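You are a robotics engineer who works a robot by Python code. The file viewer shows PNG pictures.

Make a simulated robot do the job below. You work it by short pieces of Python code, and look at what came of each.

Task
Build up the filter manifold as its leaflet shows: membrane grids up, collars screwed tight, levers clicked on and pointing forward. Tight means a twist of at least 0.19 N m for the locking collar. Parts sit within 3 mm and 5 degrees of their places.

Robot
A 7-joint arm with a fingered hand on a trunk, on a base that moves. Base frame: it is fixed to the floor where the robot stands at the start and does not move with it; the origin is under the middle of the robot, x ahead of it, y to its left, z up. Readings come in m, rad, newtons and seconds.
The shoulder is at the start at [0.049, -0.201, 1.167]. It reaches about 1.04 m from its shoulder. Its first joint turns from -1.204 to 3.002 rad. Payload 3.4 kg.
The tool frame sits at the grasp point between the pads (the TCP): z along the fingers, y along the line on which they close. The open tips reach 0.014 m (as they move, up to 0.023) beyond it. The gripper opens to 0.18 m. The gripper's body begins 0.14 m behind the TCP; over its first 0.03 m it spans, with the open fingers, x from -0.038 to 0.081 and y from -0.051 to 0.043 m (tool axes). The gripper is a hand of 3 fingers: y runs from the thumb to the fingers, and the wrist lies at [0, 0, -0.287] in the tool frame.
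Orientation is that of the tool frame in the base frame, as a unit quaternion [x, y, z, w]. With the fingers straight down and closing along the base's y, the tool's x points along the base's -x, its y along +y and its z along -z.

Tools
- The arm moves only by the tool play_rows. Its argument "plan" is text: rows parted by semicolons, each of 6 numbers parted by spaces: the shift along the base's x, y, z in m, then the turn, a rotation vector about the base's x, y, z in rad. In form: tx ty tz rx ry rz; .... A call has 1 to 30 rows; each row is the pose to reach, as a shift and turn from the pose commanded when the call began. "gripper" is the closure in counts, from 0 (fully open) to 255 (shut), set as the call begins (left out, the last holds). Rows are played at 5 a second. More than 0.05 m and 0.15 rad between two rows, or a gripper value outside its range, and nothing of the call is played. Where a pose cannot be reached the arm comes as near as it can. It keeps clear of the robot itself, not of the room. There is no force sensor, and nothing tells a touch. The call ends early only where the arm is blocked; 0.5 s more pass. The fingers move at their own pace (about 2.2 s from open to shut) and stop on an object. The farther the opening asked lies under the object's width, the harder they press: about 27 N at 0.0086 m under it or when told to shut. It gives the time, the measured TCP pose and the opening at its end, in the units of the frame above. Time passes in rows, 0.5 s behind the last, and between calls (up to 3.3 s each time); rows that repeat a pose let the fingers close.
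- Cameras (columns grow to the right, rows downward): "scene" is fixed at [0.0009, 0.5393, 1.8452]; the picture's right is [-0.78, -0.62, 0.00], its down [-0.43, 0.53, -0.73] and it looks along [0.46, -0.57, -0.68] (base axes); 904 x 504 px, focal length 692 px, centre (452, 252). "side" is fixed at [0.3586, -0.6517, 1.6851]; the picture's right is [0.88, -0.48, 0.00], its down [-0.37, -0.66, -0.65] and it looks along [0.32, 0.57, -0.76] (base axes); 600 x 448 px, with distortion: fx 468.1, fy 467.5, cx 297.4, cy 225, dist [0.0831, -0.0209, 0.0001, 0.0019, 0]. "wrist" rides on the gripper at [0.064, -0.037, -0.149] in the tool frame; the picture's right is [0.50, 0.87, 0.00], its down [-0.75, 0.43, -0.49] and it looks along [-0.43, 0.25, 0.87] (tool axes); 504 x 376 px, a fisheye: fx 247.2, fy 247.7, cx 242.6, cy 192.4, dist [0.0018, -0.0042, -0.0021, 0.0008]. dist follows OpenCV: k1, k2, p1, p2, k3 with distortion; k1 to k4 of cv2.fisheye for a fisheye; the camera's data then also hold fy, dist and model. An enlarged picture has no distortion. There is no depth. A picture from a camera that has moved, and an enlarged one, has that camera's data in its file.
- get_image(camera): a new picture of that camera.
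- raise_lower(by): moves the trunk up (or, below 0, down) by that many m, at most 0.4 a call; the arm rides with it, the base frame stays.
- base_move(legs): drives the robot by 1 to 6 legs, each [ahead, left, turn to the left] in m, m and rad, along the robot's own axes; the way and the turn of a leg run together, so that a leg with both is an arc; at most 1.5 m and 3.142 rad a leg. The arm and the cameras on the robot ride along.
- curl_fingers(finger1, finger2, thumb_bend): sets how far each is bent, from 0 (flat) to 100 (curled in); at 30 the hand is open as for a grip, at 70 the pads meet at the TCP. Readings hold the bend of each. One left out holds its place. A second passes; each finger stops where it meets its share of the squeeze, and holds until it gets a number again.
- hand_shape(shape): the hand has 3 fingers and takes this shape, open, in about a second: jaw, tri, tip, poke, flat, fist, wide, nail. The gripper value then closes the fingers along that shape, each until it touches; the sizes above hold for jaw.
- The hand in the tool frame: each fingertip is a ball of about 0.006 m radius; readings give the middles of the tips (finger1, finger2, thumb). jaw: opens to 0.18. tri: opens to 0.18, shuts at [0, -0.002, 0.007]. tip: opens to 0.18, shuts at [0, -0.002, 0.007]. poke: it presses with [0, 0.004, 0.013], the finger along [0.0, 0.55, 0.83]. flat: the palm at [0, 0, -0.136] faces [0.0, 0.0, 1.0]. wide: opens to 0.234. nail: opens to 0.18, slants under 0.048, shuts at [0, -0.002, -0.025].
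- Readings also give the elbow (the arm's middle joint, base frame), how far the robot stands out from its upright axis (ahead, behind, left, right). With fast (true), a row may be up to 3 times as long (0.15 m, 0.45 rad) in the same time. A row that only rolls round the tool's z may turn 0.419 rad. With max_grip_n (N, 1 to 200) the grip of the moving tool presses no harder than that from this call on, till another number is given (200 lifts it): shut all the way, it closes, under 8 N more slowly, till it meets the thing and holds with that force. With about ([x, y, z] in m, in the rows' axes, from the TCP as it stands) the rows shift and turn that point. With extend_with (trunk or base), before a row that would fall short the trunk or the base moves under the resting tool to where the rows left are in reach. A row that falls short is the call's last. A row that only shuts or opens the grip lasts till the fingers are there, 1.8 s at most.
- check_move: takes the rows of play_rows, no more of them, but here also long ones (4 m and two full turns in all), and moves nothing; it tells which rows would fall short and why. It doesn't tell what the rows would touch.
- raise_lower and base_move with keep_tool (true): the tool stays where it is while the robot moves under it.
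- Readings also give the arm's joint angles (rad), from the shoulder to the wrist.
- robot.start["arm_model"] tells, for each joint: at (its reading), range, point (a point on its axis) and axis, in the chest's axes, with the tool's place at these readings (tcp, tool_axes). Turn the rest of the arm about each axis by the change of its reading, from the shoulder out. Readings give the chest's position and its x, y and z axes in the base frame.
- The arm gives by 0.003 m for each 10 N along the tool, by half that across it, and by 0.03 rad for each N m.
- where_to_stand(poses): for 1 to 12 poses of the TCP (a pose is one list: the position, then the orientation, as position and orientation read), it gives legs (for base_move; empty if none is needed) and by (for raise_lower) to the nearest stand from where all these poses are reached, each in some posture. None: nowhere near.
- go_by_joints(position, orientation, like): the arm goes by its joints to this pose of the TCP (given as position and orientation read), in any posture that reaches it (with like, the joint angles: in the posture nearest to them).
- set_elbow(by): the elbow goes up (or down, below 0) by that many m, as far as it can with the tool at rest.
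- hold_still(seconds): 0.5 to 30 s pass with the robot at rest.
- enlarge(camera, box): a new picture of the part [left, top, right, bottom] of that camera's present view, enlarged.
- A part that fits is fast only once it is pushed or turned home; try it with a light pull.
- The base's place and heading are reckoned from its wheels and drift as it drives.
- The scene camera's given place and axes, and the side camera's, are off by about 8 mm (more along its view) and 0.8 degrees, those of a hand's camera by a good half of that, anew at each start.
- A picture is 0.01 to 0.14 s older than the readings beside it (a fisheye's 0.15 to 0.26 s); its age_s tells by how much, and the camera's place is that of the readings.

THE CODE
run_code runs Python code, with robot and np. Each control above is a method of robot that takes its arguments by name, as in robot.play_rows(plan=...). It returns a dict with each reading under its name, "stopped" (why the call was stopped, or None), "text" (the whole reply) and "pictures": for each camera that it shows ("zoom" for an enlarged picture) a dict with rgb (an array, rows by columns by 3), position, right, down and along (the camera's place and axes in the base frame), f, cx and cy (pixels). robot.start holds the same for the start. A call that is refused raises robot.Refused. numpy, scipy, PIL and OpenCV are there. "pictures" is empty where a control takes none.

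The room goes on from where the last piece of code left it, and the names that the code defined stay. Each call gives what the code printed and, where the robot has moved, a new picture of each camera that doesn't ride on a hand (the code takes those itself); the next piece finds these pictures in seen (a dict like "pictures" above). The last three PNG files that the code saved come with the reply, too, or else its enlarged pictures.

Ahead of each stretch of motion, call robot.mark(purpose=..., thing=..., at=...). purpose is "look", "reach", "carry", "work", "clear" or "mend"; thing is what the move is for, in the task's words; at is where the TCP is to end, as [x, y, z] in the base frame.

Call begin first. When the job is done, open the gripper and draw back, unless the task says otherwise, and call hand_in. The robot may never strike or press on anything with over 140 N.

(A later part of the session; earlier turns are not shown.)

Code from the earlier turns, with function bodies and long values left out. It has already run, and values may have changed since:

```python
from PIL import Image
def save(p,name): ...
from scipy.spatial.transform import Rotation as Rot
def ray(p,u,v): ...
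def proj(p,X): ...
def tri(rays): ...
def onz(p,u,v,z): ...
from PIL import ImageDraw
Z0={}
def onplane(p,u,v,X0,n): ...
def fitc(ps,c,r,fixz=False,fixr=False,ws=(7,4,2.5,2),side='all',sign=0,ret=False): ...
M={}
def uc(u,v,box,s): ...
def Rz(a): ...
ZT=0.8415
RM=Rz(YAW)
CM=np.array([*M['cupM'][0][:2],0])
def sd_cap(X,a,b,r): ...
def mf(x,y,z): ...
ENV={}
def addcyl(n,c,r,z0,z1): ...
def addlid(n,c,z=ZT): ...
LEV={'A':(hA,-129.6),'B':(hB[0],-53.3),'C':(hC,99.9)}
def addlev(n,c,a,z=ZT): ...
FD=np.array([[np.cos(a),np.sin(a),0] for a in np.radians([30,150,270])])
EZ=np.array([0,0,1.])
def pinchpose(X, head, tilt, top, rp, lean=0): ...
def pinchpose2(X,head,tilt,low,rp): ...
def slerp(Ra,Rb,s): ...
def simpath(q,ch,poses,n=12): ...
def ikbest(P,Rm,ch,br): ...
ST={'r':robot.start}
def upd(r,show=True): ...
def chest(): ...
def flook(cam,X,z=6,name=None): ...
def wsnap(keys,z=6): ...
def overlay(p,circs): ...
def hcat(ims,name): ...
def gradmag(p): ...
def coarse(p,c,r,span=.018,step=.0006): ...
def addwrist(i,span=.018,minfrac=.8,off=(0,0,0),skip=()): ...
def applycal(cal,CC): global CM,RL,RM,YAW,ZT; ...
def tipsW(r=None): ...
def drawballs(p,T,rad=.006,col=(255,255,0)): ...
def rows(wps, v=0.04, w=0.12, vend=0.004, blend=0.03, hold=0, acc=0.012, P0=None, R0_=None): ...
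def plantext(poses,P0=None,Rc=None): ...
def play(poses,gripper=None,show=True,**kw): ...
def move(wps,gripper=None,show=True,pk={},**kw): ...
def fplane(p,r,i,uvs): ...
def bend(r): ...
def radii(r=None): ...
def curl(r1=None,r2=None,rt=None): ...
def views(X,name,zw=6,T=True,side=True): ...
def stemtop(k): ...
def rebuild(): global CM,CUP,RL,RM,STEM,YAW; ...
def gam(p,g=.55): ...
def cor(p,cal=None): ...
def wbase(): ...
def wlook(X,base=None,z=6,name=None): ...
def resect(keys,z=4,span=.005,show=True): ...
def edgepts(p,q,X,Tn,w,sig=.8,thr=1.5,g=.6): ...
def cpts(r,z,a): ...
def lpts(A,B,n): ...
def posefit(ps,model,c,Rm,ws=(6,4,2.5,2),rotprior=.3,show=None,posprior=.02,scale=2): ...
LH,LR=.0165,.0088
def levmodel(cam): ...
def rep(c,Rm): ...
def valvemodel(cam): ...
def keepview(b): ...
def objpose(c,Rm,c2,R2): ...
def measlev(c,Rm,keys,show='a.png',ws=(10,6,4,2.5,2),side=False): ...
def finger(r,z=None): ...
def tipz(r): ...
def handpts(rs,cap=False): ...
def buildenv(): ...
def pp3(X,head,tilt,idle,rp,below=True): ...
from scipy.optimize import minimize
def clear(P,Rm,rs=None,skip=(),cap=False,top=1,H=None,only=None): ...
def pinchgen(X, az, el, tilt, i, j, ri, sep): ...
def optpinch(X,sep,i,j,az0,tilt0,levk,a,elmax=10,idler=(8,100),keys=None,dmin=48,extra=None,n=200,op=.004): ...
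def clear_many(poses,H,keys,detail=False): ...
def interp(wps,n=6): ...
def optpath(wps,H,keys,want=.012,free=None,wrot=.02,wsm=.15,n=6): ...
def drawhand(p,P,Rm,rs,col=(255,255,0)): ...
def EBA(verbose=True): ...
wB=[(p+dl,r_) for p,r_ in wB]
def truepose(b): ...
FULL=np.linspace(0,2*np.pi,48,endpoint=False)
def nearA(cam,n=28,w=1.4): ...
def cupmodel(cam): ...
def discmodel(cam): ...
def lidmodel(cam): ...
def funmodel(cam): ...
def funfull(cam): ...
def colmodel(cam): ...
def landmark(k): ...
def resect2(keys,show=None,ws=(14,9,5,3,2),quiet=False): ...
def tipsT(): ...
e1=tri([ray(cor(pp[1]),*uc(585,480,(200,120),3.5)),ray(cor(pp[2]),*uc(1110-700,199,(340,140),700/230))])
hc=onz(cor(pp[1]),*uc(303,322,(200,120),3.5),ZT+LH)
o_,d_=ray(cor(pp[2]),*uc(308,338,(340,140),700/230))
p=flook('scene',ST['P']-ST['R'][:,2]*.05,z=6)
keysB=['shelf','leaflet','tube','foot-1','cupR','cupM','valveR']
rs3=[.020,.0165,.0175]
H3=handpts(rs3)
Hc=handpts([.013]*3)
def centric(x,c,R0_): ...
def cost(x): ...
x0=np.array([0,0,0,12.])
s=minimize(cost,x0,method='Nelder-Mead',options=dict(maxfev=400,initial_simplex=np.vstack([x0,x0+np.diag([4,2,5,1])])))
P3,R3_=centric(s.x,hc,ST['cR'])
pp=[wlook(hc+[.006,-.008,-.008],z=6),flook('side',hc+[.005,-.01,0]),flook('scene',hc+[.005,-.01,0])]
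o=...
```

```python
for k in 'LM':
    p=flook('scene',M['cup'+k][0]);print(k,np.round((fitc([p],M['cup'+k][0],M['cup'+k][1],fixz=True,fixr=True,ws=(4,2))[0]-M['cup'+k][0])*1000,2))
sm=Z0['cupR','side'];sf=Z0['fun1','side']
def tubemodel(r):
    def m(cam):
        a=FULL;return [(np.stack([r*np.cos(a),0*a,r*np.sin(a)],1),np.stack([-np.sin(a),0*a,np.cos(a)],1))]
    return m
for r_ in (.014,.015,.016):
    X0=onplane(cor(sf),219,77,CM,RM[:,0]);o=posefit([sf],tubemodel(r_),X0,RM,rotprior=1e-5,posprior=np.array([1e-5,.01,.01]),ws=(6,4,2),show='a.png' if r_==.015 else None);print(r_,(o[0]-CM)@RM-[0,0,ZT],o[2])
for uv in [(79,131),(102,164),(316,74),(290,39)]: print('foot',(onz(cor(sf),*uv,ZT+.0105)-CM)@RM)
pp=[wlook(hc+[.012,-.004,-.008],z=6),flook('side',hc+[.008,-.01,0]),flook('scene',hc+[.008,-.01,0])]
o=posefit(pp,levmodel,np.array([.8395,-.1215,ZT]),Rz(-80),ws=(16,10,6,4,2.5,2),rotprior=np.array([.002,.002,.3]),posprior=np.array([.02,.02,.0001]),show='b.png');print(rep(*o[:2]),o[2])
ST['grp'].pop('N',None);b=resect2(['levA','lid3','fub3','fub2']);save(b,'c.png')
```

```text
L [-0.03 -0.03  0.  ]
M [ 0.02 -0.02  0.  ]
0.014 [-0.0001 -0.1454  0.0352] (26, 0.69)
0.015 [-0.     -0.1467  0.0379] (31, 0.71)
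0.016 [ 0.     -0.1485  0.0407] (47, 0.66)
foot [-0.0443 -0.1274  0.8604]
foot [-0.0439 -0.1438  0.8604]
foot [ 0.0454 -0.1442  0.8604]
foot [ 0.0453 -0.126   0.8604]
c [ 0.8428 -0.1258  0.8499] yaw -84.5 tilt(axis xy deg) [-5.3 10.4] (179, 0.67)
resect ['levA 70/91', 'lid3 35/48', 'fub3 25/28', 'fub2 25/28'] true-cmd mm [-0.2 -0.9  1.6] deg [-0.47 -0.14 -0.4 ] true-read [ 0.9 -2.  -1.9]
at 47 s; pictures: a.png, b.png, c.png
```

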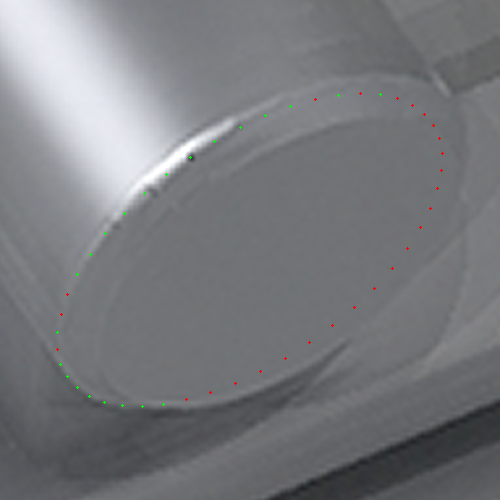

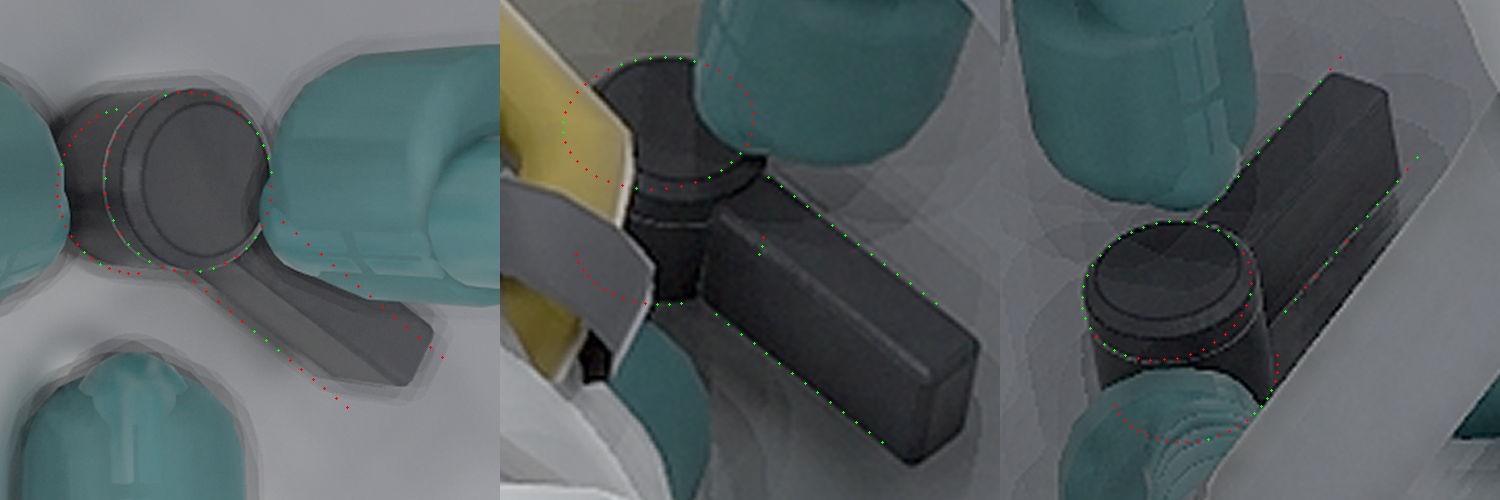

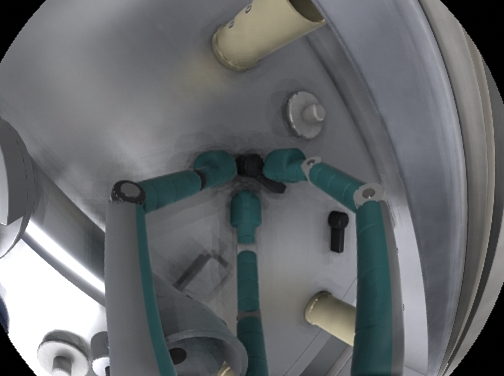

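```python
def irls(f,x0,npri,fs,scale):
    x=np.array(x0,float)
    for it in range(5):
        r=f(x);J=np.stack([(f(x+np.eye(len(x))[i]*scale[i]*1e-3)-r)/(scale[i]*1e-3) for i in range(len(x))],1)
        w=1/(1+(r/fs)**2);w[len(r)-npri:]=1
        x=x-np.linalg.solve(J.T@(J*w[:,None]),J.T@(w*r))
    return x
def posefit(ps,model,c,Rm,ws=(6,4,2.5,2),rotprior=.3,show=None,posprior=.02):
    qs=[cor(p) for p in ps];c=np.array(c,float);ci,Ri=c.copy(),Rm.copy();rp=np.ones(3)*rotprior;x=np.zeros(6)
    for w in ws:
        D=[]
        for p,q in zip(ps,qs):
            cur=model(Rm.T@(q['position']-c));X=np.concatenate([a for a,t in cur]);Tn=np.concatenate([t for a,t in cur])
            e,n,ok=edgepts(p,q,X@Rm.T+c,Tn@Rm.T,w*max(1,q['f']/np.linalg.norm(q['position']-c)/5000));D.append((q,X,e,n,ok))
        def un(x): return ci+x[:3],Rot.from_rotvec(x[3:]).as_matrix()@Ri
        def f(x):
            cc,RR=un(x);return np.concatenate([((proj(q,X[ok]@RR.T+cc)-e[ok])*n[ok]).sum(1) for q,X,e,n,ok in D if ok.any()]+[x[:3]/posprior,x[3:]/rp])
        x=irls(f,x,6,max(.7,w/3),[1e-3]*3+[.02]*3);c,Rm=un(x)
    res=f(x)[:-6]
    if show:
        ims=[]
        for p,(q,X,e,n,ok) in zip(ps,D):
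            uv=proj(q,X@Rm.T+c);lo=uv.min(0);hi=uv.max(0);m=(lo+hi)/2;h=max(hi-lo)*.65;k=250/h
            im=Image.fromarray(gam(p,.6)).transform((500,500),Image.EXTENT,(m[0]-h+.5,m[1]-h+.5,m[0]+h+.5,m[1]+h+.5),Image.BICUBIC);d=ImageDraw.Draw(im)
            for (u,v),o,ee,nn,u0 in zip((uv-m+h)*k,ok,e,n,uv): d.ellipse([u-1,v-1,u+1,v+1],fill=(0,255,0) if o and abs((u0-ee)@nn)<1.2 else (255,0,0))
            ims.append(np.array(im))
        hcat(ims,show)
    return c,Rm,(len(res),round(float((abs(res)<1.2).mean()),2))
def flatlev(pp,c,a,show='a.png',ws=(16,10,6,4,2.5,2)):
    o=posefit(pp,levmodel,np.array([c[0],c[1],ZT]),Rz(a),ws=ws,rotprior=np.array([1e-4,1e-4,.3]),posprior=np.array([.02,.02,1e-5]),show=show);print(rep(*o[:2]),o[2])
    return o[0]+[0,0,LH],np.degrees(np.arctan2(o[1][1,0],o[1][0,0]))
LEV['B']=flatlev(pp[1:],[.841,-.123],-85);flatlev(pp[:1],LEV['B'][0],LEV['B'][1],show='b.png');addlev('levB',*LEV['B'],ZT)
def tubesd(X):
    Y=(X-CM)@RM;a=np.hypot(Y[...,0],Y[...,2]-ZT-.040)-.016;b=np.abs(Y[...,1])-.15
    return np.hypot(np.maximum(a,0),np.maximum(b,0))+np.minimum(np.maximum(a,b),0)
ENV['tube']=tubesd
print(clear(ST['tP'],ST['tR'],radii()[0],top=6));print(clear(ST['P'],ST['R'],radii()[0],top=6))
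print('first',clear(wB[5][0]+[.0018,-.0015,.0017],wB[5][1],[.011,.0217,.022],top=4))
p=wlook(mf(.0,-.14,ZT+.05),z=2.5);Image.fromarray(gam(p,.7)).resize((900,900)).save('c.png')
```

```text
c [ 0.8422 -0.1245  0.8498] yaw -77.3 tilt(axis xy deg) [-0. -0.] (128, 0.81)
c [ 0.842  -0.1233  0.8499] yaw -80.2 tilt(axis xy deg) [0. 0.] (66, 0.5)
[(0.00227, 'shelf', 'f0a'), (0.00389, 'cupR', 'f1a'), (0.00443, 'levB', 'f0c'), (0.00673, 'tube', 'f1a'), (0.01267, 'foot-1', 'f1b'), (0.01468, 'leaflet', 'f0a')]
[(0.00036, 'shelf', 'f0a'), (0.00346, 'cupR', 'f1a'), (0.00623, 'levB', 'f0c'), (0.00731, 'tube', 'f1a'), (0.01323, 'leaflet', 'f0a'), (0.0136, 'foot-1', 'f1b')]
first [(0.00063, 'levB', 'f0c'), (0.00123, 'tube', 'f1a'), (0.00252, 'shelf', 'f0a'), (0.00599, 'cupR', 'f2a')]
at 47 s; pictures: a.png, b.png, c.png
```

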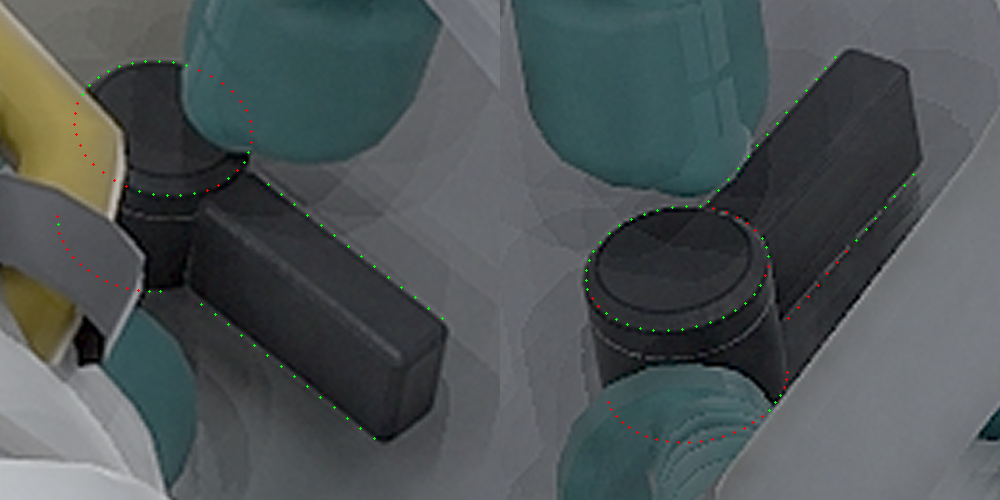

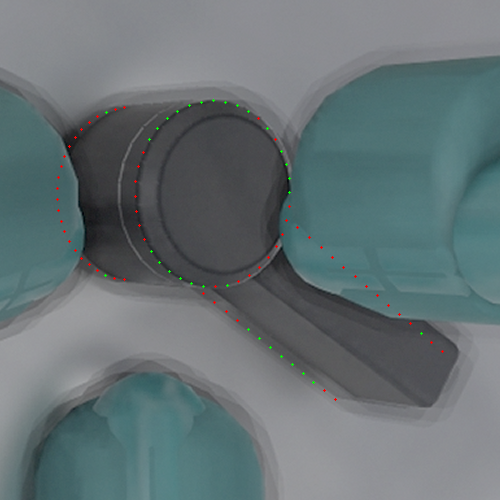

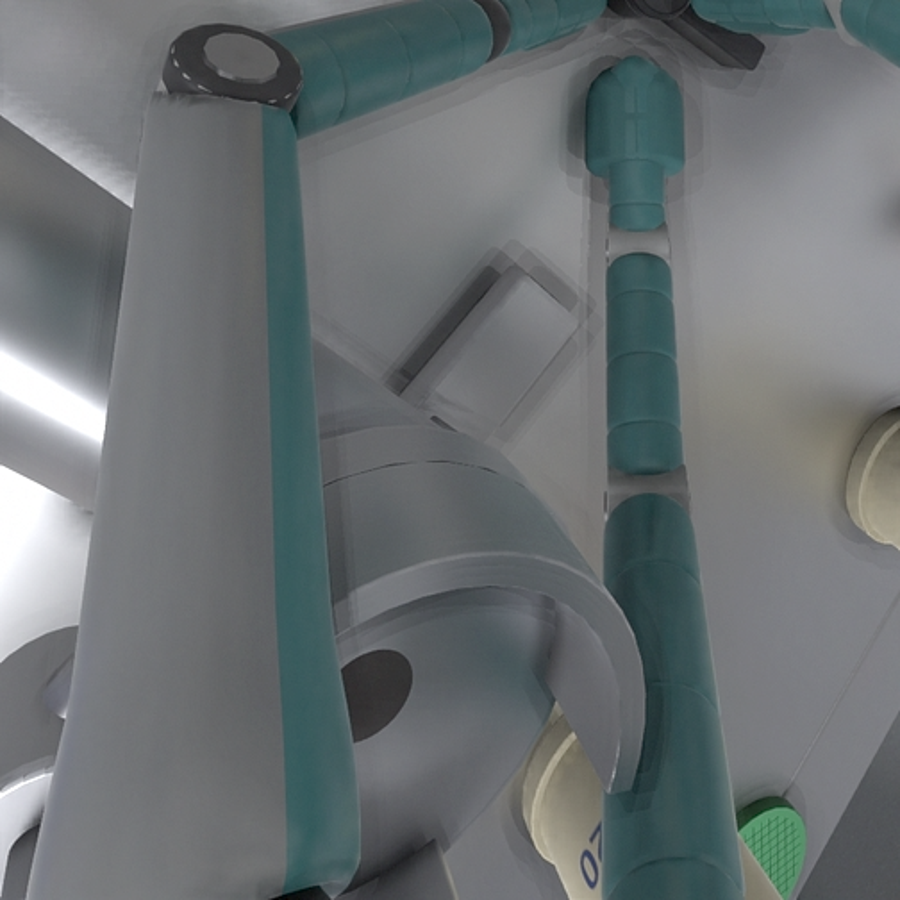

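```python
LEV['B']=(np.array([.8421,-.1241,ZT+LH]),-78.);addlev('levB',*LEV['B'],ZT);hc=LEV['B'][0]
def optcentric(c,R0_,rs3,keys,topi,topmax=.0195,rc=.0135,starts=((0,0,0,12.),(0,-6,0,12.),(0,-6,8,12.),(0,-6,-8,12.)),blade=None):
    H3=handpts(rs3);Hc=handpts([rc]*3)
    def cost(x):
        P,Rm=centric(x,c,R0_);t=(FD*np.array(rs3)[:,None]+EZ*.008)@Rm.T+P;top=(FD[topi]*rc+EZ*.008)@Rm.T+P
        return -min(clear(P,Rm,H=H3,only=keys)[0][0],clear(P,Rm,H=Hc,only=keys)[0][0])+3*max(0,ZT+.0065-t[:,2].min())+.6*max(0,top[2]-ZT-topmax)+1e-5*np.abs(x[:3]).sum()
    s=min((minimize(cost,np.array(x0,float),method='Nelder-Mead',options=dict(maxfev=300,initial_simplex=np.vstack([x0,x0+np.diag([4,2,5,1])]))) for x0 in starts),key=lambda s:s.fun)
    P,Rm=centric(s.x,c,R0_);print(np.round(s.x,1),round(s.fun,4),P,'z',np.round(Rm[:,2],2),clear(P,Rm,H=H3,only=keys,top=4),clear(P,Rm,H=Hc,only=keys,top=3))
    print('  open',np.round(((FD*np.array(rs3)[:,None]+EZ*.008)@Rm.T+P-[*c[:2],ZT])*1000,1).tolist(),'shut',np.round(((FD*rc+EZ*.008)@Rm.T+P-[*c[:2],ZT])*1000,1).tolist())
    return P,Rm
for cc in (hc,hc+[-.01,0,0],hc+[-.02,0,0],hc+[-.03,0,0]): o=optcentric(cc,ST['cR'],[.02,.0165,.0175],keysB,0)
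```

```text
[-2.7 -1.3  5.7 11.8] -0.0006 [ 0.8371 -0.124   0.8679] z [ 0.63 -0.01 -0.78] [(0.00117, 'cupR', 'palm'), (0.00118, 'shelf', 'f0a'), (0.01173, 'leaflet', 'palm'), (0.01746, 'tube', 'f1a')] [(0.00117, 'cupR', 'palm'), (0.00162, 'shelf', 'f0a'), (0.01173, 'leaflet', 'palm')]
  open [[15.6, -0.6, 24.4], [-6.9, -14.0, 6.5], [-6.3, 15.4, 6.5]] shut [[10.5, -0.4, 20.3], [-5.6, -11.5, 7.5], [-4.9, 11.9, 7.7]]
[-0.5 -0.1  2.7 12.2] -0.0032 [ 0.8272 -0.124   0.8684] z [ 0.61 -0.01 -0.79] [(0.00373, 'shelf', 'f0a'), (0.00387, 'cupR', 'f1a'), (0.00732, 'tube', 'f1a'), (0.01151, 'foot-1', 'f1b')] [(0.00373, 'cupR', 'f2a'), (0.00422, 'shelf', 'f0a'), (0.00822, 'tube', 'f1a')]
  open [[15.8, -1.9, 24.3], [-7.7, -13.4, 6.5], [-5.6, 15.9, 7.6]] shut [[10.6, -1.3, 20.4], [-6.3, -11.0, 7.5], [-4.3, 12.3, 8.6]]
[-2.   2.7  3.6 11.4] -0.004 [ 0.8175 -0.1239  0.8679] z [ 0.57 -0.03 -0.82] [(0.00413, 'shelf', 'f0a'), (0.00415, 'tube', 'f1a'), (0.00449, 'cupR', 'f1a'), (0.00694, 'foot-1', 'f1b')] [(0.00413, 'cupR', 'f1a'), (0.00486, 'tube', 'f1a'), (0.00508, 'shelf', 'f0a')]
  open [[16.4, -1.3, 22.9], [-7.8, -13.7, 6.5], [-6.1, 15.7, 6.7]] shut [[11.0, -0.9, 19.1], [-6.4, -11.2, 7.4], [-4.7, 12.1, 7.8]]
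[-2.6  5.8  5.5 12.4] -0.0036 [ 0.8079 -0.124   0.869 ] z [ 0.53 -0.02 -0.85] [(0.00374, 'shelf', 'f0a'), (0.00374, 'tube', 'f1b'), (0.00451, 'cupR', 'f2a'), (0.00684, 'foot-1', 'f1b')] [(0.00374, 'cupR', 'f2a'), (0.00445, 'tube', 'f1b'), (0.00473, 'shelf', 'f0a')]
  open [[17.0, -0.7, 22.9], [-7.6, -14.0, 8.0], [-6.9, 15.4, 7.8]] shut [[11.5, -0.5, 19.5], [-6.2, -11.5, 8.8], [-5.3, 11.9, 8.8]]
at 47 s; pictures: none, as the robot has not moved
```

```python
ft=np.array(ST['r']['fingertips']);H3=handpts(radii()[0])
def cost(x):
    P,Rm=centric(x,hc+[-.0005,0,0],ST['cR']);t=ft@Rm.T+P;top=(FD[0]*.0135+EZ*.008)@Rm.T+P
    return -clear(P,Rm,H=H3,only=keysB)[0][0]+3*max(0,ZT+.006-t[:,2].min())+.6*max(0,top[2]-ZT-.019)+1e-5*np.abs(x[:3]).sum()
x0=np.array([-3,-1,5,11.5]);s=minimize(cost,x0,method='Nelder-Mead',options=dict(maxfev=400,initial_simplex=np.vstack([x0,x0+np.diag([4,2,5,1])])))
P4,R4=centric(s.x,hc+[-.0005,0,0],ST['cR']);print(np.round(s.x,1),P4,clear(P4,R4,H=H3,only=keysB+['levB'],top=4));print(np.round((ft@R4.T+P4-[*hc[:2],ZT])*1000,1).tolist())
print(clear_many(interp([(ST['cP'],ST['cR']),(P4,R4)],5),H3,keysB+['levB'],True))
r=move([(P4+[0,.0008,0],R4)],v=.003,w=.03,acc=.003,vend=.002,hold=2,pk=dict(max_grip_n=9))
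b=resect2(['levA','lid3','fub3','fub2'])
pp=[wlook(hc+[.004,-.008,-.008],z=6),flook('side',hc+[.005,-.01,0]),flook('scene',hc+[.005,-.01,0])]
c_,a_=flatlev(pp,hc,-78,ws=(8,6,4,2.5,2))
print(radii());print('tips rel hub',np.round((tipsT()-c_+[0,0,LH])*1000,1).tolist(),np.round((tipsW()-c_+[0,0,LH])*1000,1).tolist())
V=views(hc,'b.png',4)
```

```text
[-9.1 -0.8 10.3 12.4] [ 0.8366 -0.1237  0.8684] [(-0.00081, 'levB', 'f1c'), (0.00118, 'cupR', 'palm'), (0.00118, 'shelf', 'f0a'), (0.01153, 'tube', 'f2a')]
[[15.1, 1.2, 24.3], [-5.6, -12.6, 6.0], [-8.4, 13.8, 6.0]]
[(3.2, 'shelf', 'f0a'), (2.3, 'shelf', 'f0a'), (1.6, 'shelf', 'f0a'), (1.2, 'shelf', 'f0a'), (1.1, 'shelf', 'f0a'), (1.2, 'shelf', 'f0a')]
t 49.3 stop None P [ 0.8355 -0.1228  0.8707] open 0.0165 bend [64.0, 67.0, 65.0] q [1.81, 0.54, -1.79, 1.68, -2.16, 1.21, -0.87] | err mm [-1.1  0.1  2.3] deg [0.31 0.03 0.11]
resect ['levA 66/91', 'lid3 26/48', 'fub3 25/28', 'fub2 19/28'] true-cmd mm [-0.7 -0.5  2.4] deg [-0.04 -0.31 -0.12] true-read [ 0.4 -0.6  0.1]
c [ 0.8436 -0.1244  0.8499] yaw -83.5 tilt(axis xy deg) [-0.  0.] (105, 0.47)
(array([0.0194, 0.0107, 0.0171]), array([0.0075, 0.0112, 0.0073]))
tips rel hub [[12.2, 1.7, 27.4], [-2.0, -10.7, 11.9], [-10.5, 14.4, 8.4]] [[11.8, 2.4, 27.1], [-2.4, -10.0, 11.7], [-11.0, 15.1, 8.3]]
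at 49 s; pictures: scene, side, a.png, b.png
```

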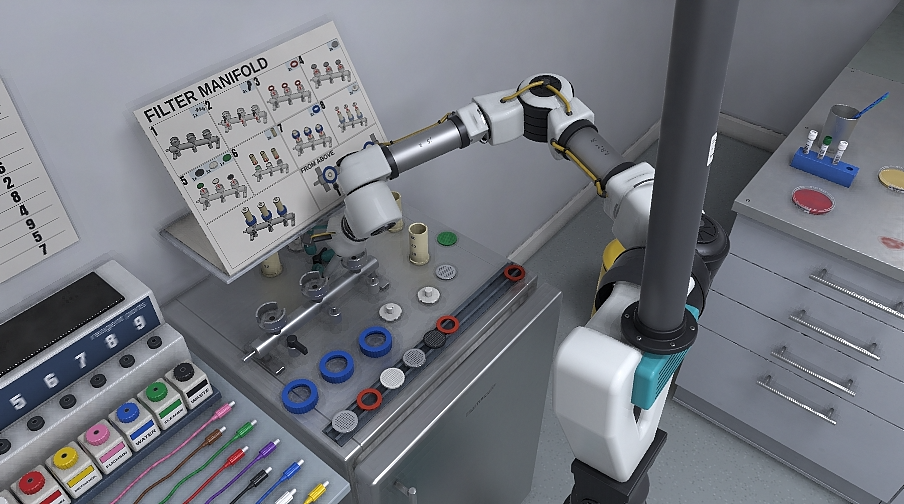

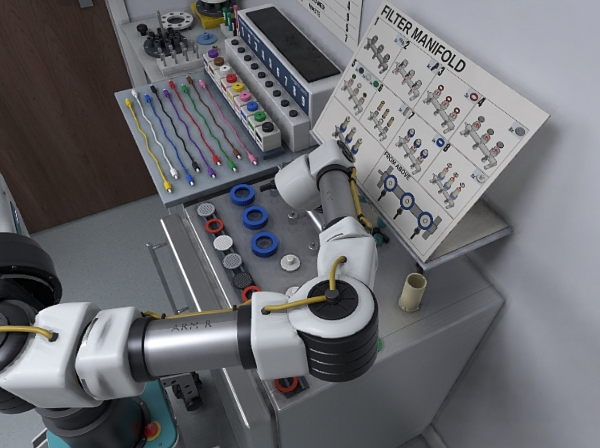

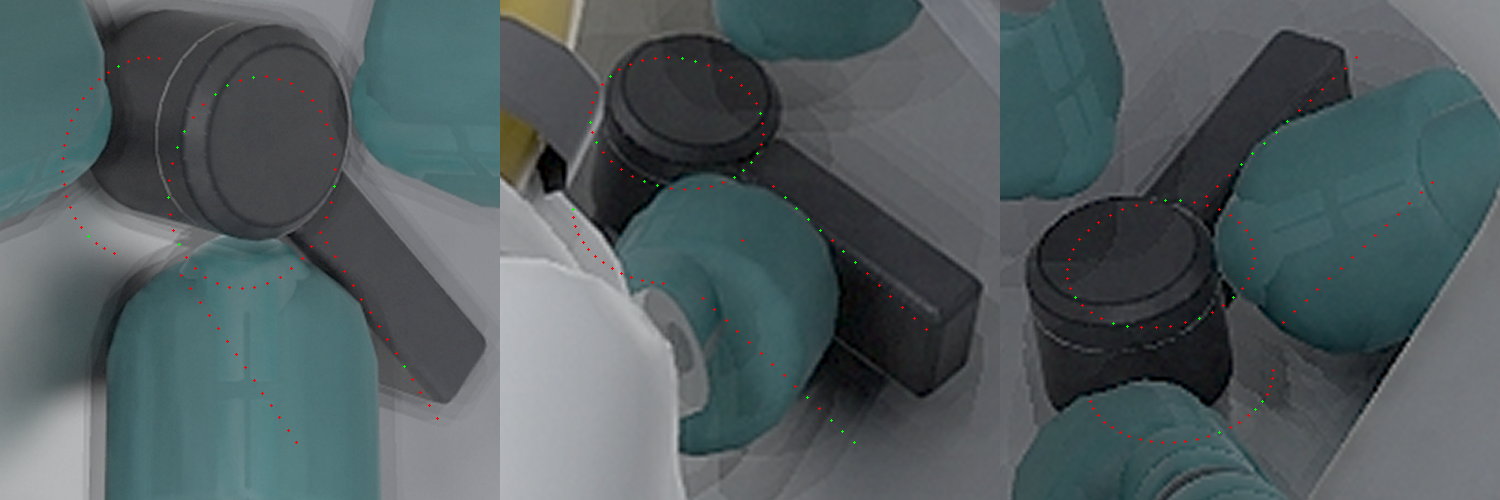

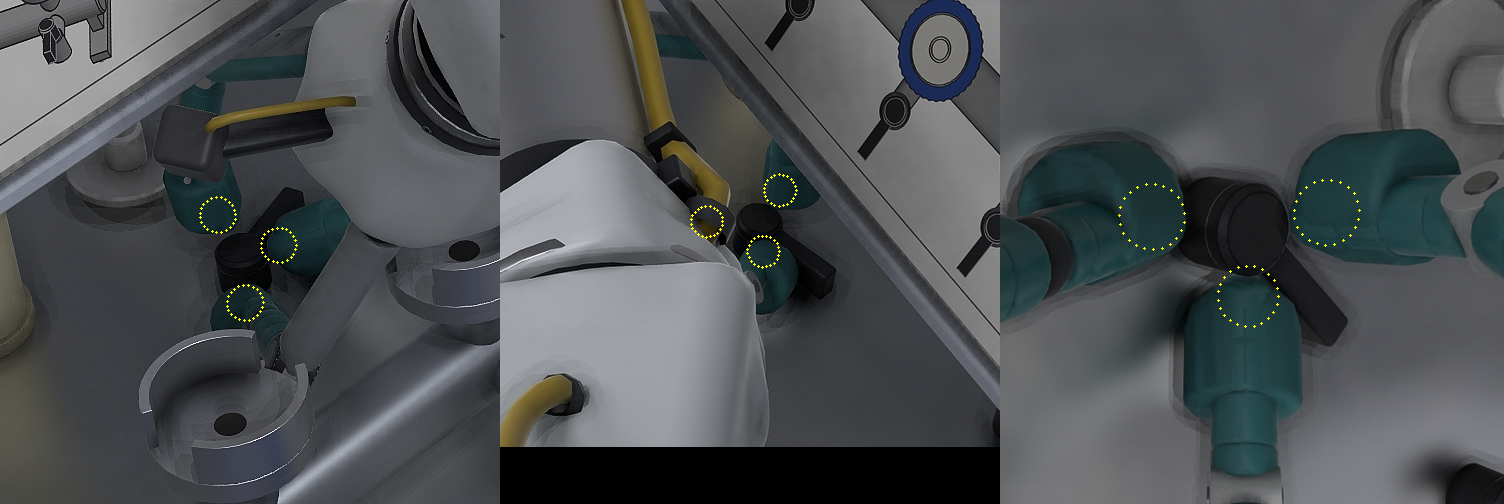

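```python
def fjoints(i,r_,P,Rm): return np.array([FD[i]*v[0]+EZ*v[1] for v in finger(r_)])@Rm.T+P
J=fjoints(1,.0107,ST['tP'],ST['tR']);print(J,(J-CM)@RM-[0,0,ZT]);print(fjoints(2,.017,ST['tP'],ST['tR']))
print(clear(ST['tP'],ST['tR'],radii()[0],top=7))
p=wlook(J[1:3].mean(0),z=2.2);a=drawballs(p,J,.002);Image.fromarray((255*(a/255)**.7).astype(np.uint8)).resize((1000,1000),Image.BICUBIC).save('a.png')
p=flook('scene',J[1]+[0,.02,0]);a=drawballs(p,np.r_[J,fjoints(2,.017,ST['tP'],ST['tR'])],.002);Image.fromarray((255*(a/255)**.7).astype(np.uint8)).resize((1356,756),Image.BICUBIC).save('b.png')
LEV['B']=flatlev(pp,hc+[.002,.002,0],-76,ws=(10,6,4,2.5,2),show='c.png')
```

```text
[[ 0.7371 -0.1509  0.9679]
 [ 0.7713 -0.171   0.9137]
 [ 0.809  -0.1585  0.8781]
 [ 0.8366 -0.1335  0.863 ]] [[ 0.0084 -0.1319  0.118 ]
 [ 0.0432 -0.151   0.0639]
 [ 0.0805 -0.1373  0.0283]
 [ 0.1073 -0.1114  0.0132]]
[[ 0.7341 -0.0855  0.961 ]
 [ 0.7649 -0.0708  0.9026]
 [ 0.8026 -0.0853  0.8695]
 [ 0.8331 -0.11    0.8586]]
[(-0.00384, 'levB', 'f1c'), (-0.00028, 'shelf', 'f0a'), (0.00295, 'cupR', 'palm'), (0.01191, 'tube', 'f2a'), (0.01263, 'leaflet', 'palm'), (0.01471, 'table', 'f2c'), (0.02769, 'cupM', 'f2a')]
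c [ 0.8469 -0.1219  0.8498] yaw -75.0 tilt(axis xy deg) [-0.  0.] (190, 0.73)
at 49 s; pictures: a.png, b.png, c.png
```

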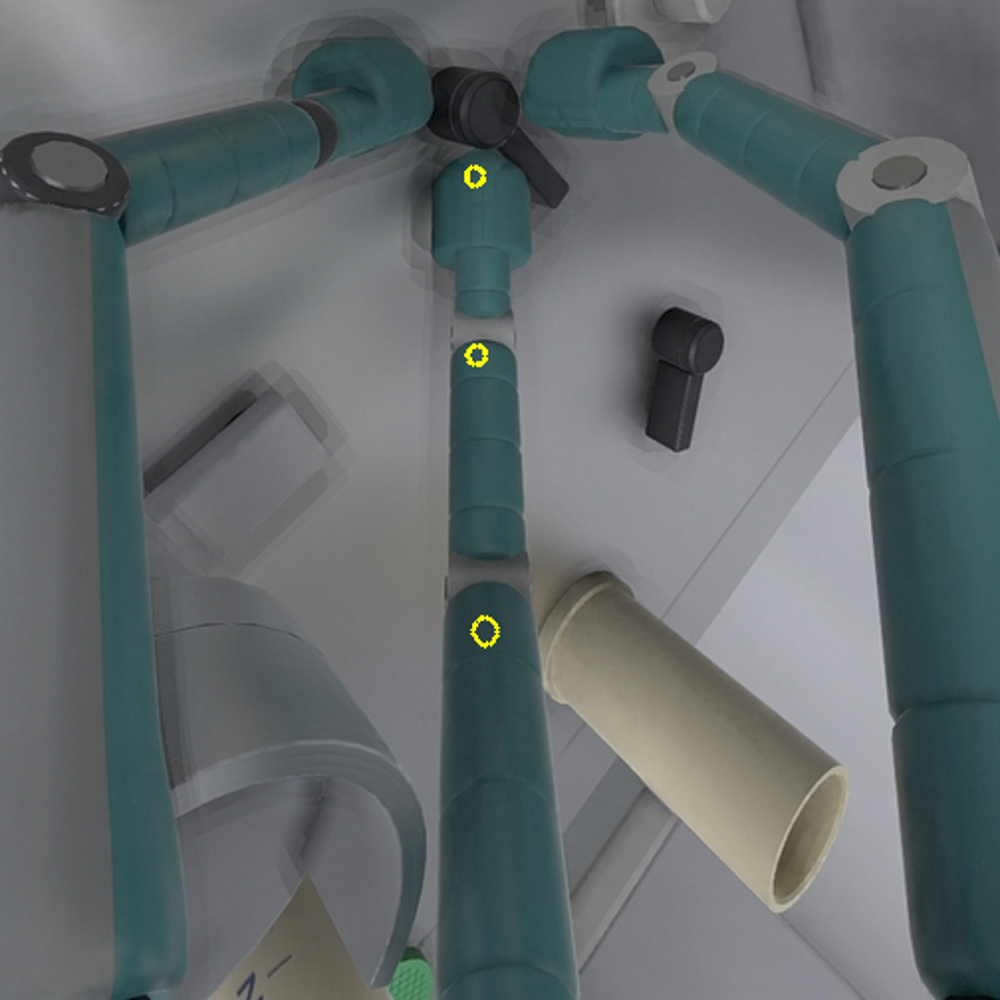

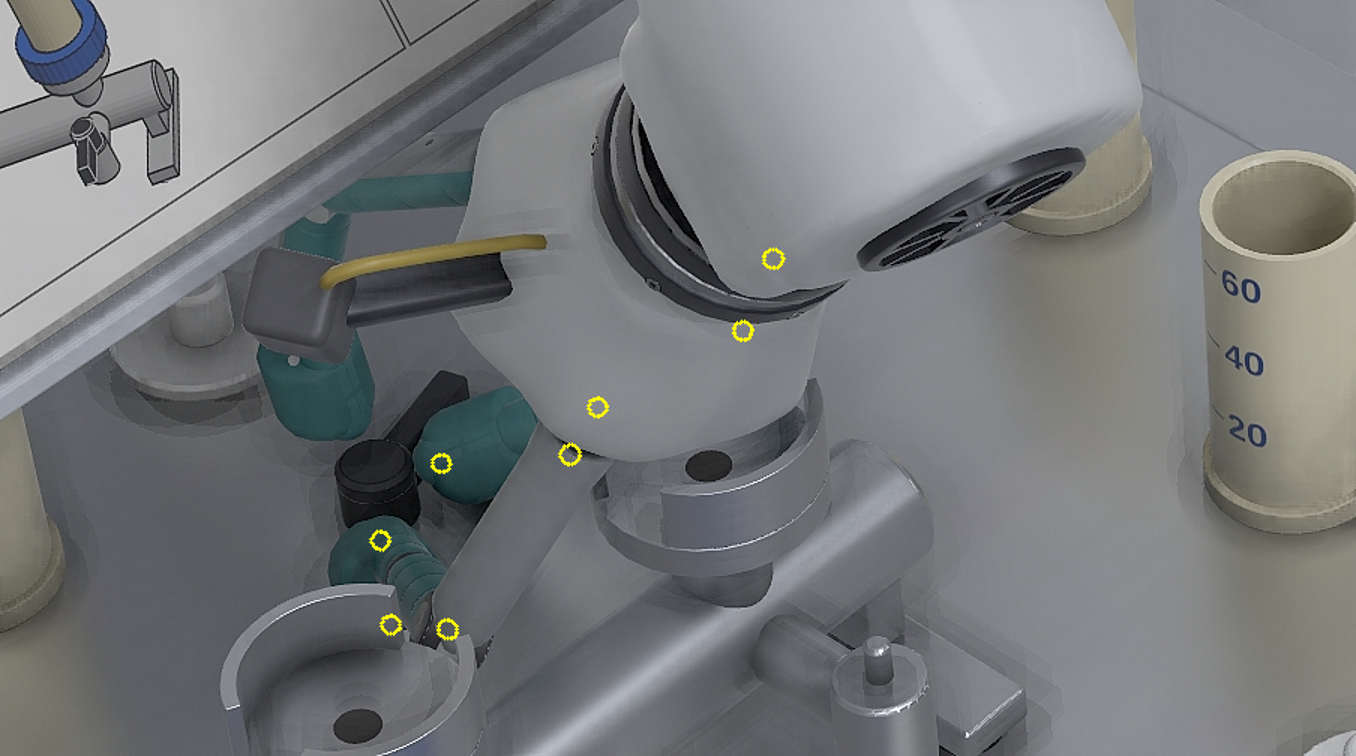

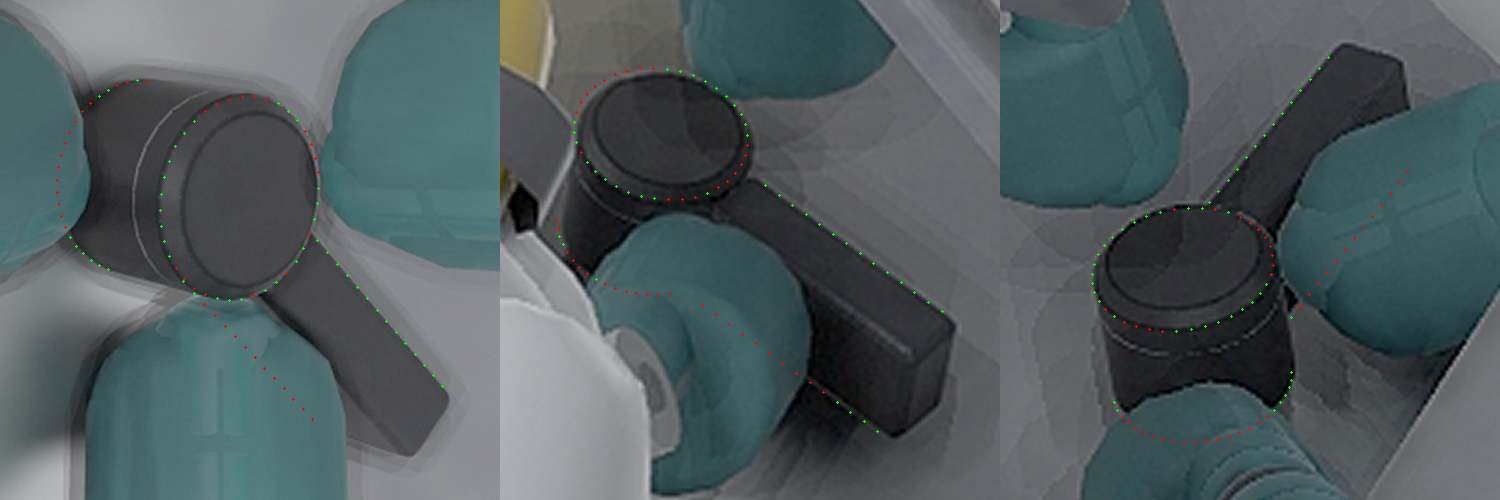

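```python
hc=LEV['B'][0];addlev('levB',*LEV['B'],ZT)
curl(.006,None,None)
b=resect2(['levA','lid3','fub3','fub2'])
pp=[wlook(hc+[.004,-.008,-.008],z=6),flook('side',hc+[.005,-.01,0]),flook('scene',hc+[.005,-.01,0])]
c_,a_=flatlev(pp,hc+[-.002,0,0],-75,ws=(10,6,4,2.5,2))
print('tips rel hub',np.round((tipsT()-c_+[0,0,LH])*1000,1).tolist(),np.round((tipsW()-c_+[0,0,LH])*1000,1).tolist())
V=views(hc,'b.png',4)
```

```text
t 50.7 stop None P [ 0.8366 -0.1232  0.8708] open 0.0078 bend [68.0, 67.0, 66.0] q [1.81, 0.54, -1.79, 1.68, -2.16, 1.21, -0.87] | err mm [ 0.  -0.3  2.4] deg [ 0.25 -0.25  0.14]
{'finger1': 70.3} (array([0.011 , 0.0118, 0.0162]), array([0.0086, 0.0104, 0.0074]))
resect ['levA 63/91', 'lid3 32/48', 'fub3 24/28', 'fub2 18/28'] true-cmd mm [ 1.2 -0.5  1.5] deg [-0.11 -0.5  -0.03] true-read [ 1.2 -0.2 -0.8]
c [ 0.8454 -0.1219  0.8498] yaw -70.2 tilt(axis xy deg) [-0. -0.] (137, 0.66)
tips rel hub [[6.4, -1.2, 20.4], [-4.3, -13.3, 10.2], [-10.1, 11.0, 7.7]] [[5.1, -0.9, 21.1], [-5.5, -12.9, 10.9], [-11.4, 11.3, 8.6]]
at 51 s; pictures: scene, side, a.png, b.png
```

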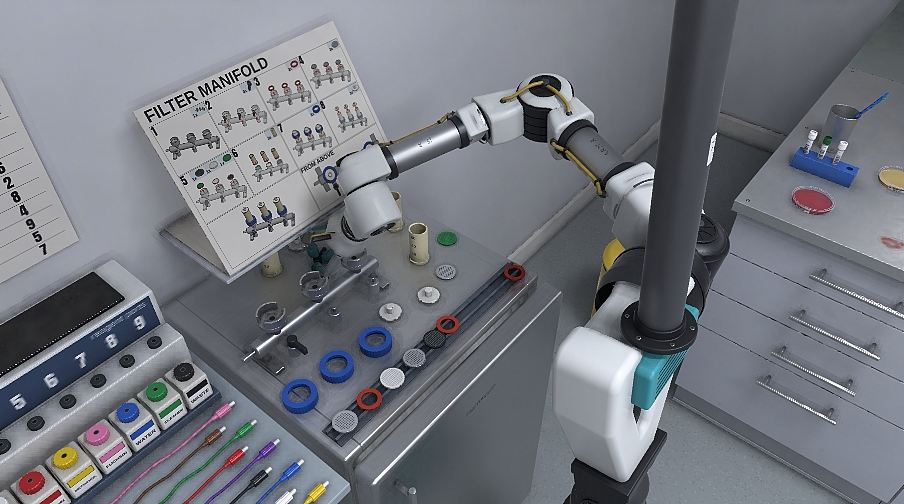

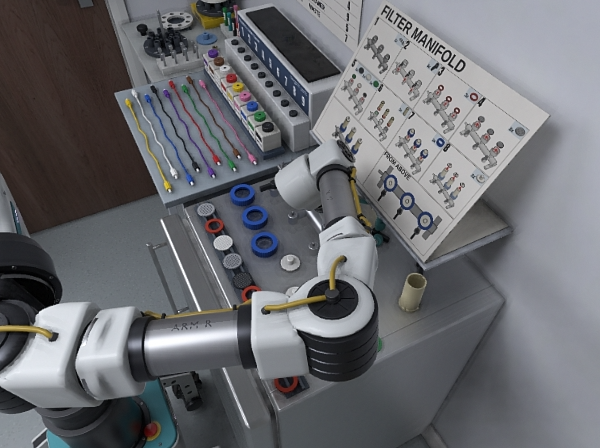

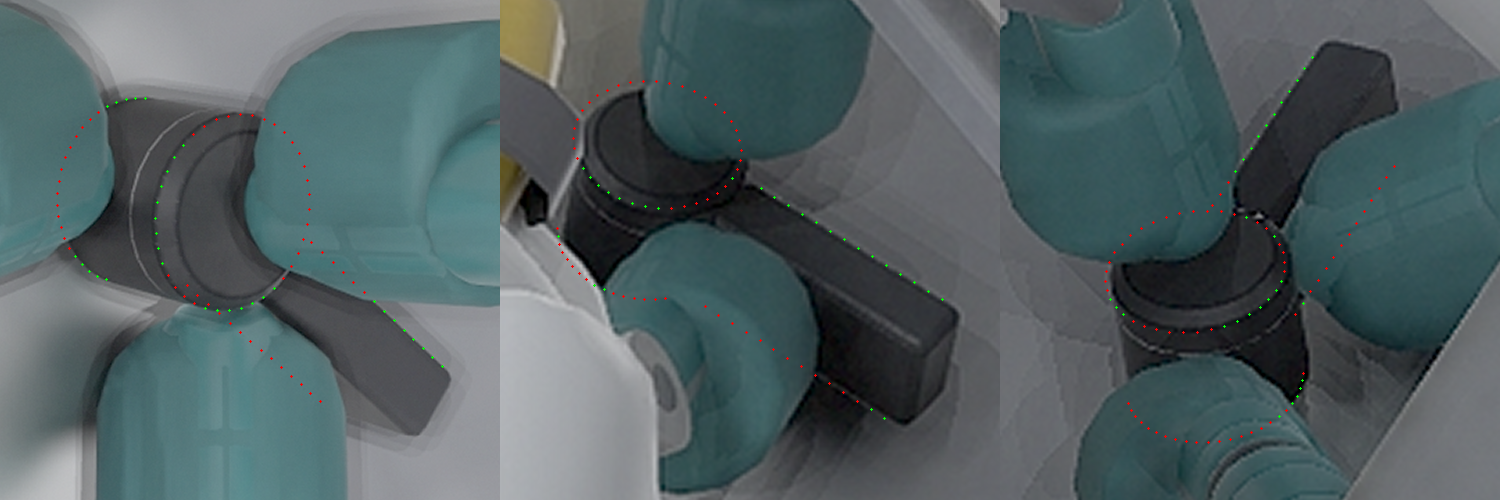

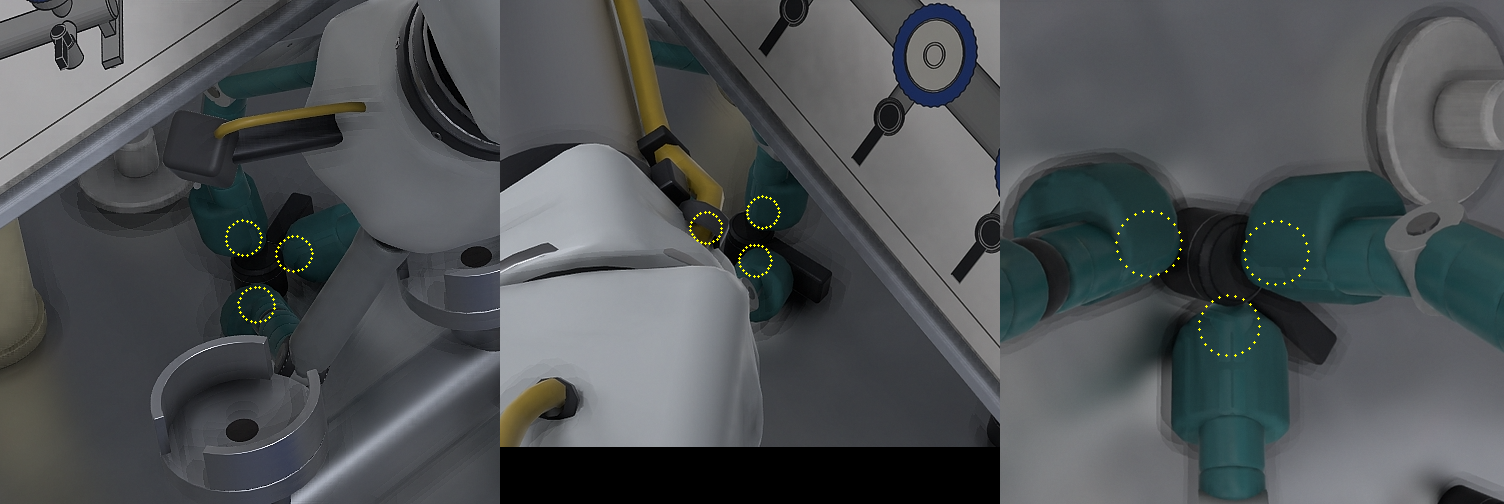

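```python
ft=np.array(ST['r']['fingertips']);H3=handpts(radii()[0]);Pn=ST['cP']+[.0005,-.0004,.002];t0_=ft@ST['cR'].T+Pn
def dragpose(dx,R0_):
    def build(x):
        Rm=Rot.from_rotvec(np.radians(x[:3])).as_matrix()@R0_;return t0_[0]+[dx,x[3]/1000,-.0005]-Rm@ft[0],Rm
    def cost(x):
        P,Rm=build(x);t=ft@Rm.T+P
        return -clear(P,Rm,H=H3,only=keysB)[0][0]+3*max(0,ZT+.009-t[1:,2].min())+4e-5*np.abs(x).sum()
    x0=np.array([0,2.,0,0]);s=minimize(cost,x0,method='Nelder-Mead',options=dict(maxfev=300,initial_simplex=np.vstack([x0,x0+np.diag([3,2,3,2])])))
    P,Rm=build(s.x);print(np.round(s.x,1),clear(P,Rm,H=H3,only=keysB,top=3),np.round((ft@Rm.T+P)[:,2]-ZT,4));return P,Rm
w1=dragpose(-.013,ST['cR']);w2=dragpose(-.026,w1[1])
print(clear_many(interp([(Pn,ST['cR']),w1,w2],4),H3,keysB,True))
offs=np.array([-.0005,.0004,-.0005])
r=move([(w1[0]+offs,w1[1]),(w2[0]+offs,w2[1])],v=.004,w=.03,acc=.002,vend=.002,hold=2,blend=.005);print(radii())
b=resect2(['levA','lid3','fub3','fub2','cupR'])
g=tipsT()[0]-[.005,-.001,0];pp=[wlook([g[0]+.004,g[1]-.008,ZT+.008],z=6),flook('side',hc+[-.02,-.01,0]),flook('scene',hc+[-.02,-.01,0])]
c_,a_=flatlev(pp,g,-70,ws=(14,10,6,4,2.5,2))
print('tips rel hub',np.round((tipsT()-c_+[0,0,LH])*1000,1).tolist(),np.round((tipsW()-c_+[0,0,LH])*1000,1).tolist())
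V=views(c_,'b.png',4)
```

```text
[ 4.2  1.2 -3.4  0.2] [(0.0042, 'cupR', 'f2a'), (0.00422, 'shelf', 'f0a'), (0.00756, 'tube', 'f2a')] [0.0202 0.0095 0.009 ]
[ 2.3  3.3 -1.9  0. ] [(0.00575, 'shelf', 'f0a'), (0.00575, 'tube', 'f2b'), (0.00595, 'cupR', 'f2a')] [0.0202 0.0098 0.0105]
[(-0.3, 'shelf', 'f0a'), (0.4, 'shelf', 'f0a'), (1.8, 'shelf', 'f0a'), (3.5, 'shelf', 'f0a'), (4.2, 'cupR', 'f2a'), (4.2, 'cupR', 'f2a'), (4.5, 'cupR', 'f2a'), (5.1, 'shelf', 'f0a'), (5.7, 'tube', 'f2b')]
t 52.8 stop None P [ 0.811  -0.1231  0.8717] open 0.0078 bend [69.0, 67.0, 65.0] q [1.8, 0.57, -1.76, 1.7, -2.07, 1.23, -0.79] | err mm [ 0.3 -1.5  1.1] deg [-0.15 -0.19  0.01]
(array([0.0089, 0.0121, 0.0167]), array([0.007 , 0.0103, 0.0065]))
resect ['levA 55/91', 'lid3 40/48', 'fub3 25/28', 'fub2 16/28', 'cupR 38/68'] true-cmd mm [ 2.2 -1.7  1.2] deg [-0.34 -0.29  0.19] true-read [ 1.8 -0.2  0. ]
c [ 0.8186 -0.1214  0.8498] yaw -71.2 tilt(axis xy deg) [-0. -0.] (149, 0.57)
tips rel hub [[5.5, -1.7, 21.1], [-4.6, -13.1, 10.5], [-8.2, 12.8, 12.0]] [[3.7, -1.5, 21.1], [-6.5, -12.8, 10.4], [-10.1, 13.0, 12.0]]
at 53 s; pictures: scene, side, a.png, b.png
```

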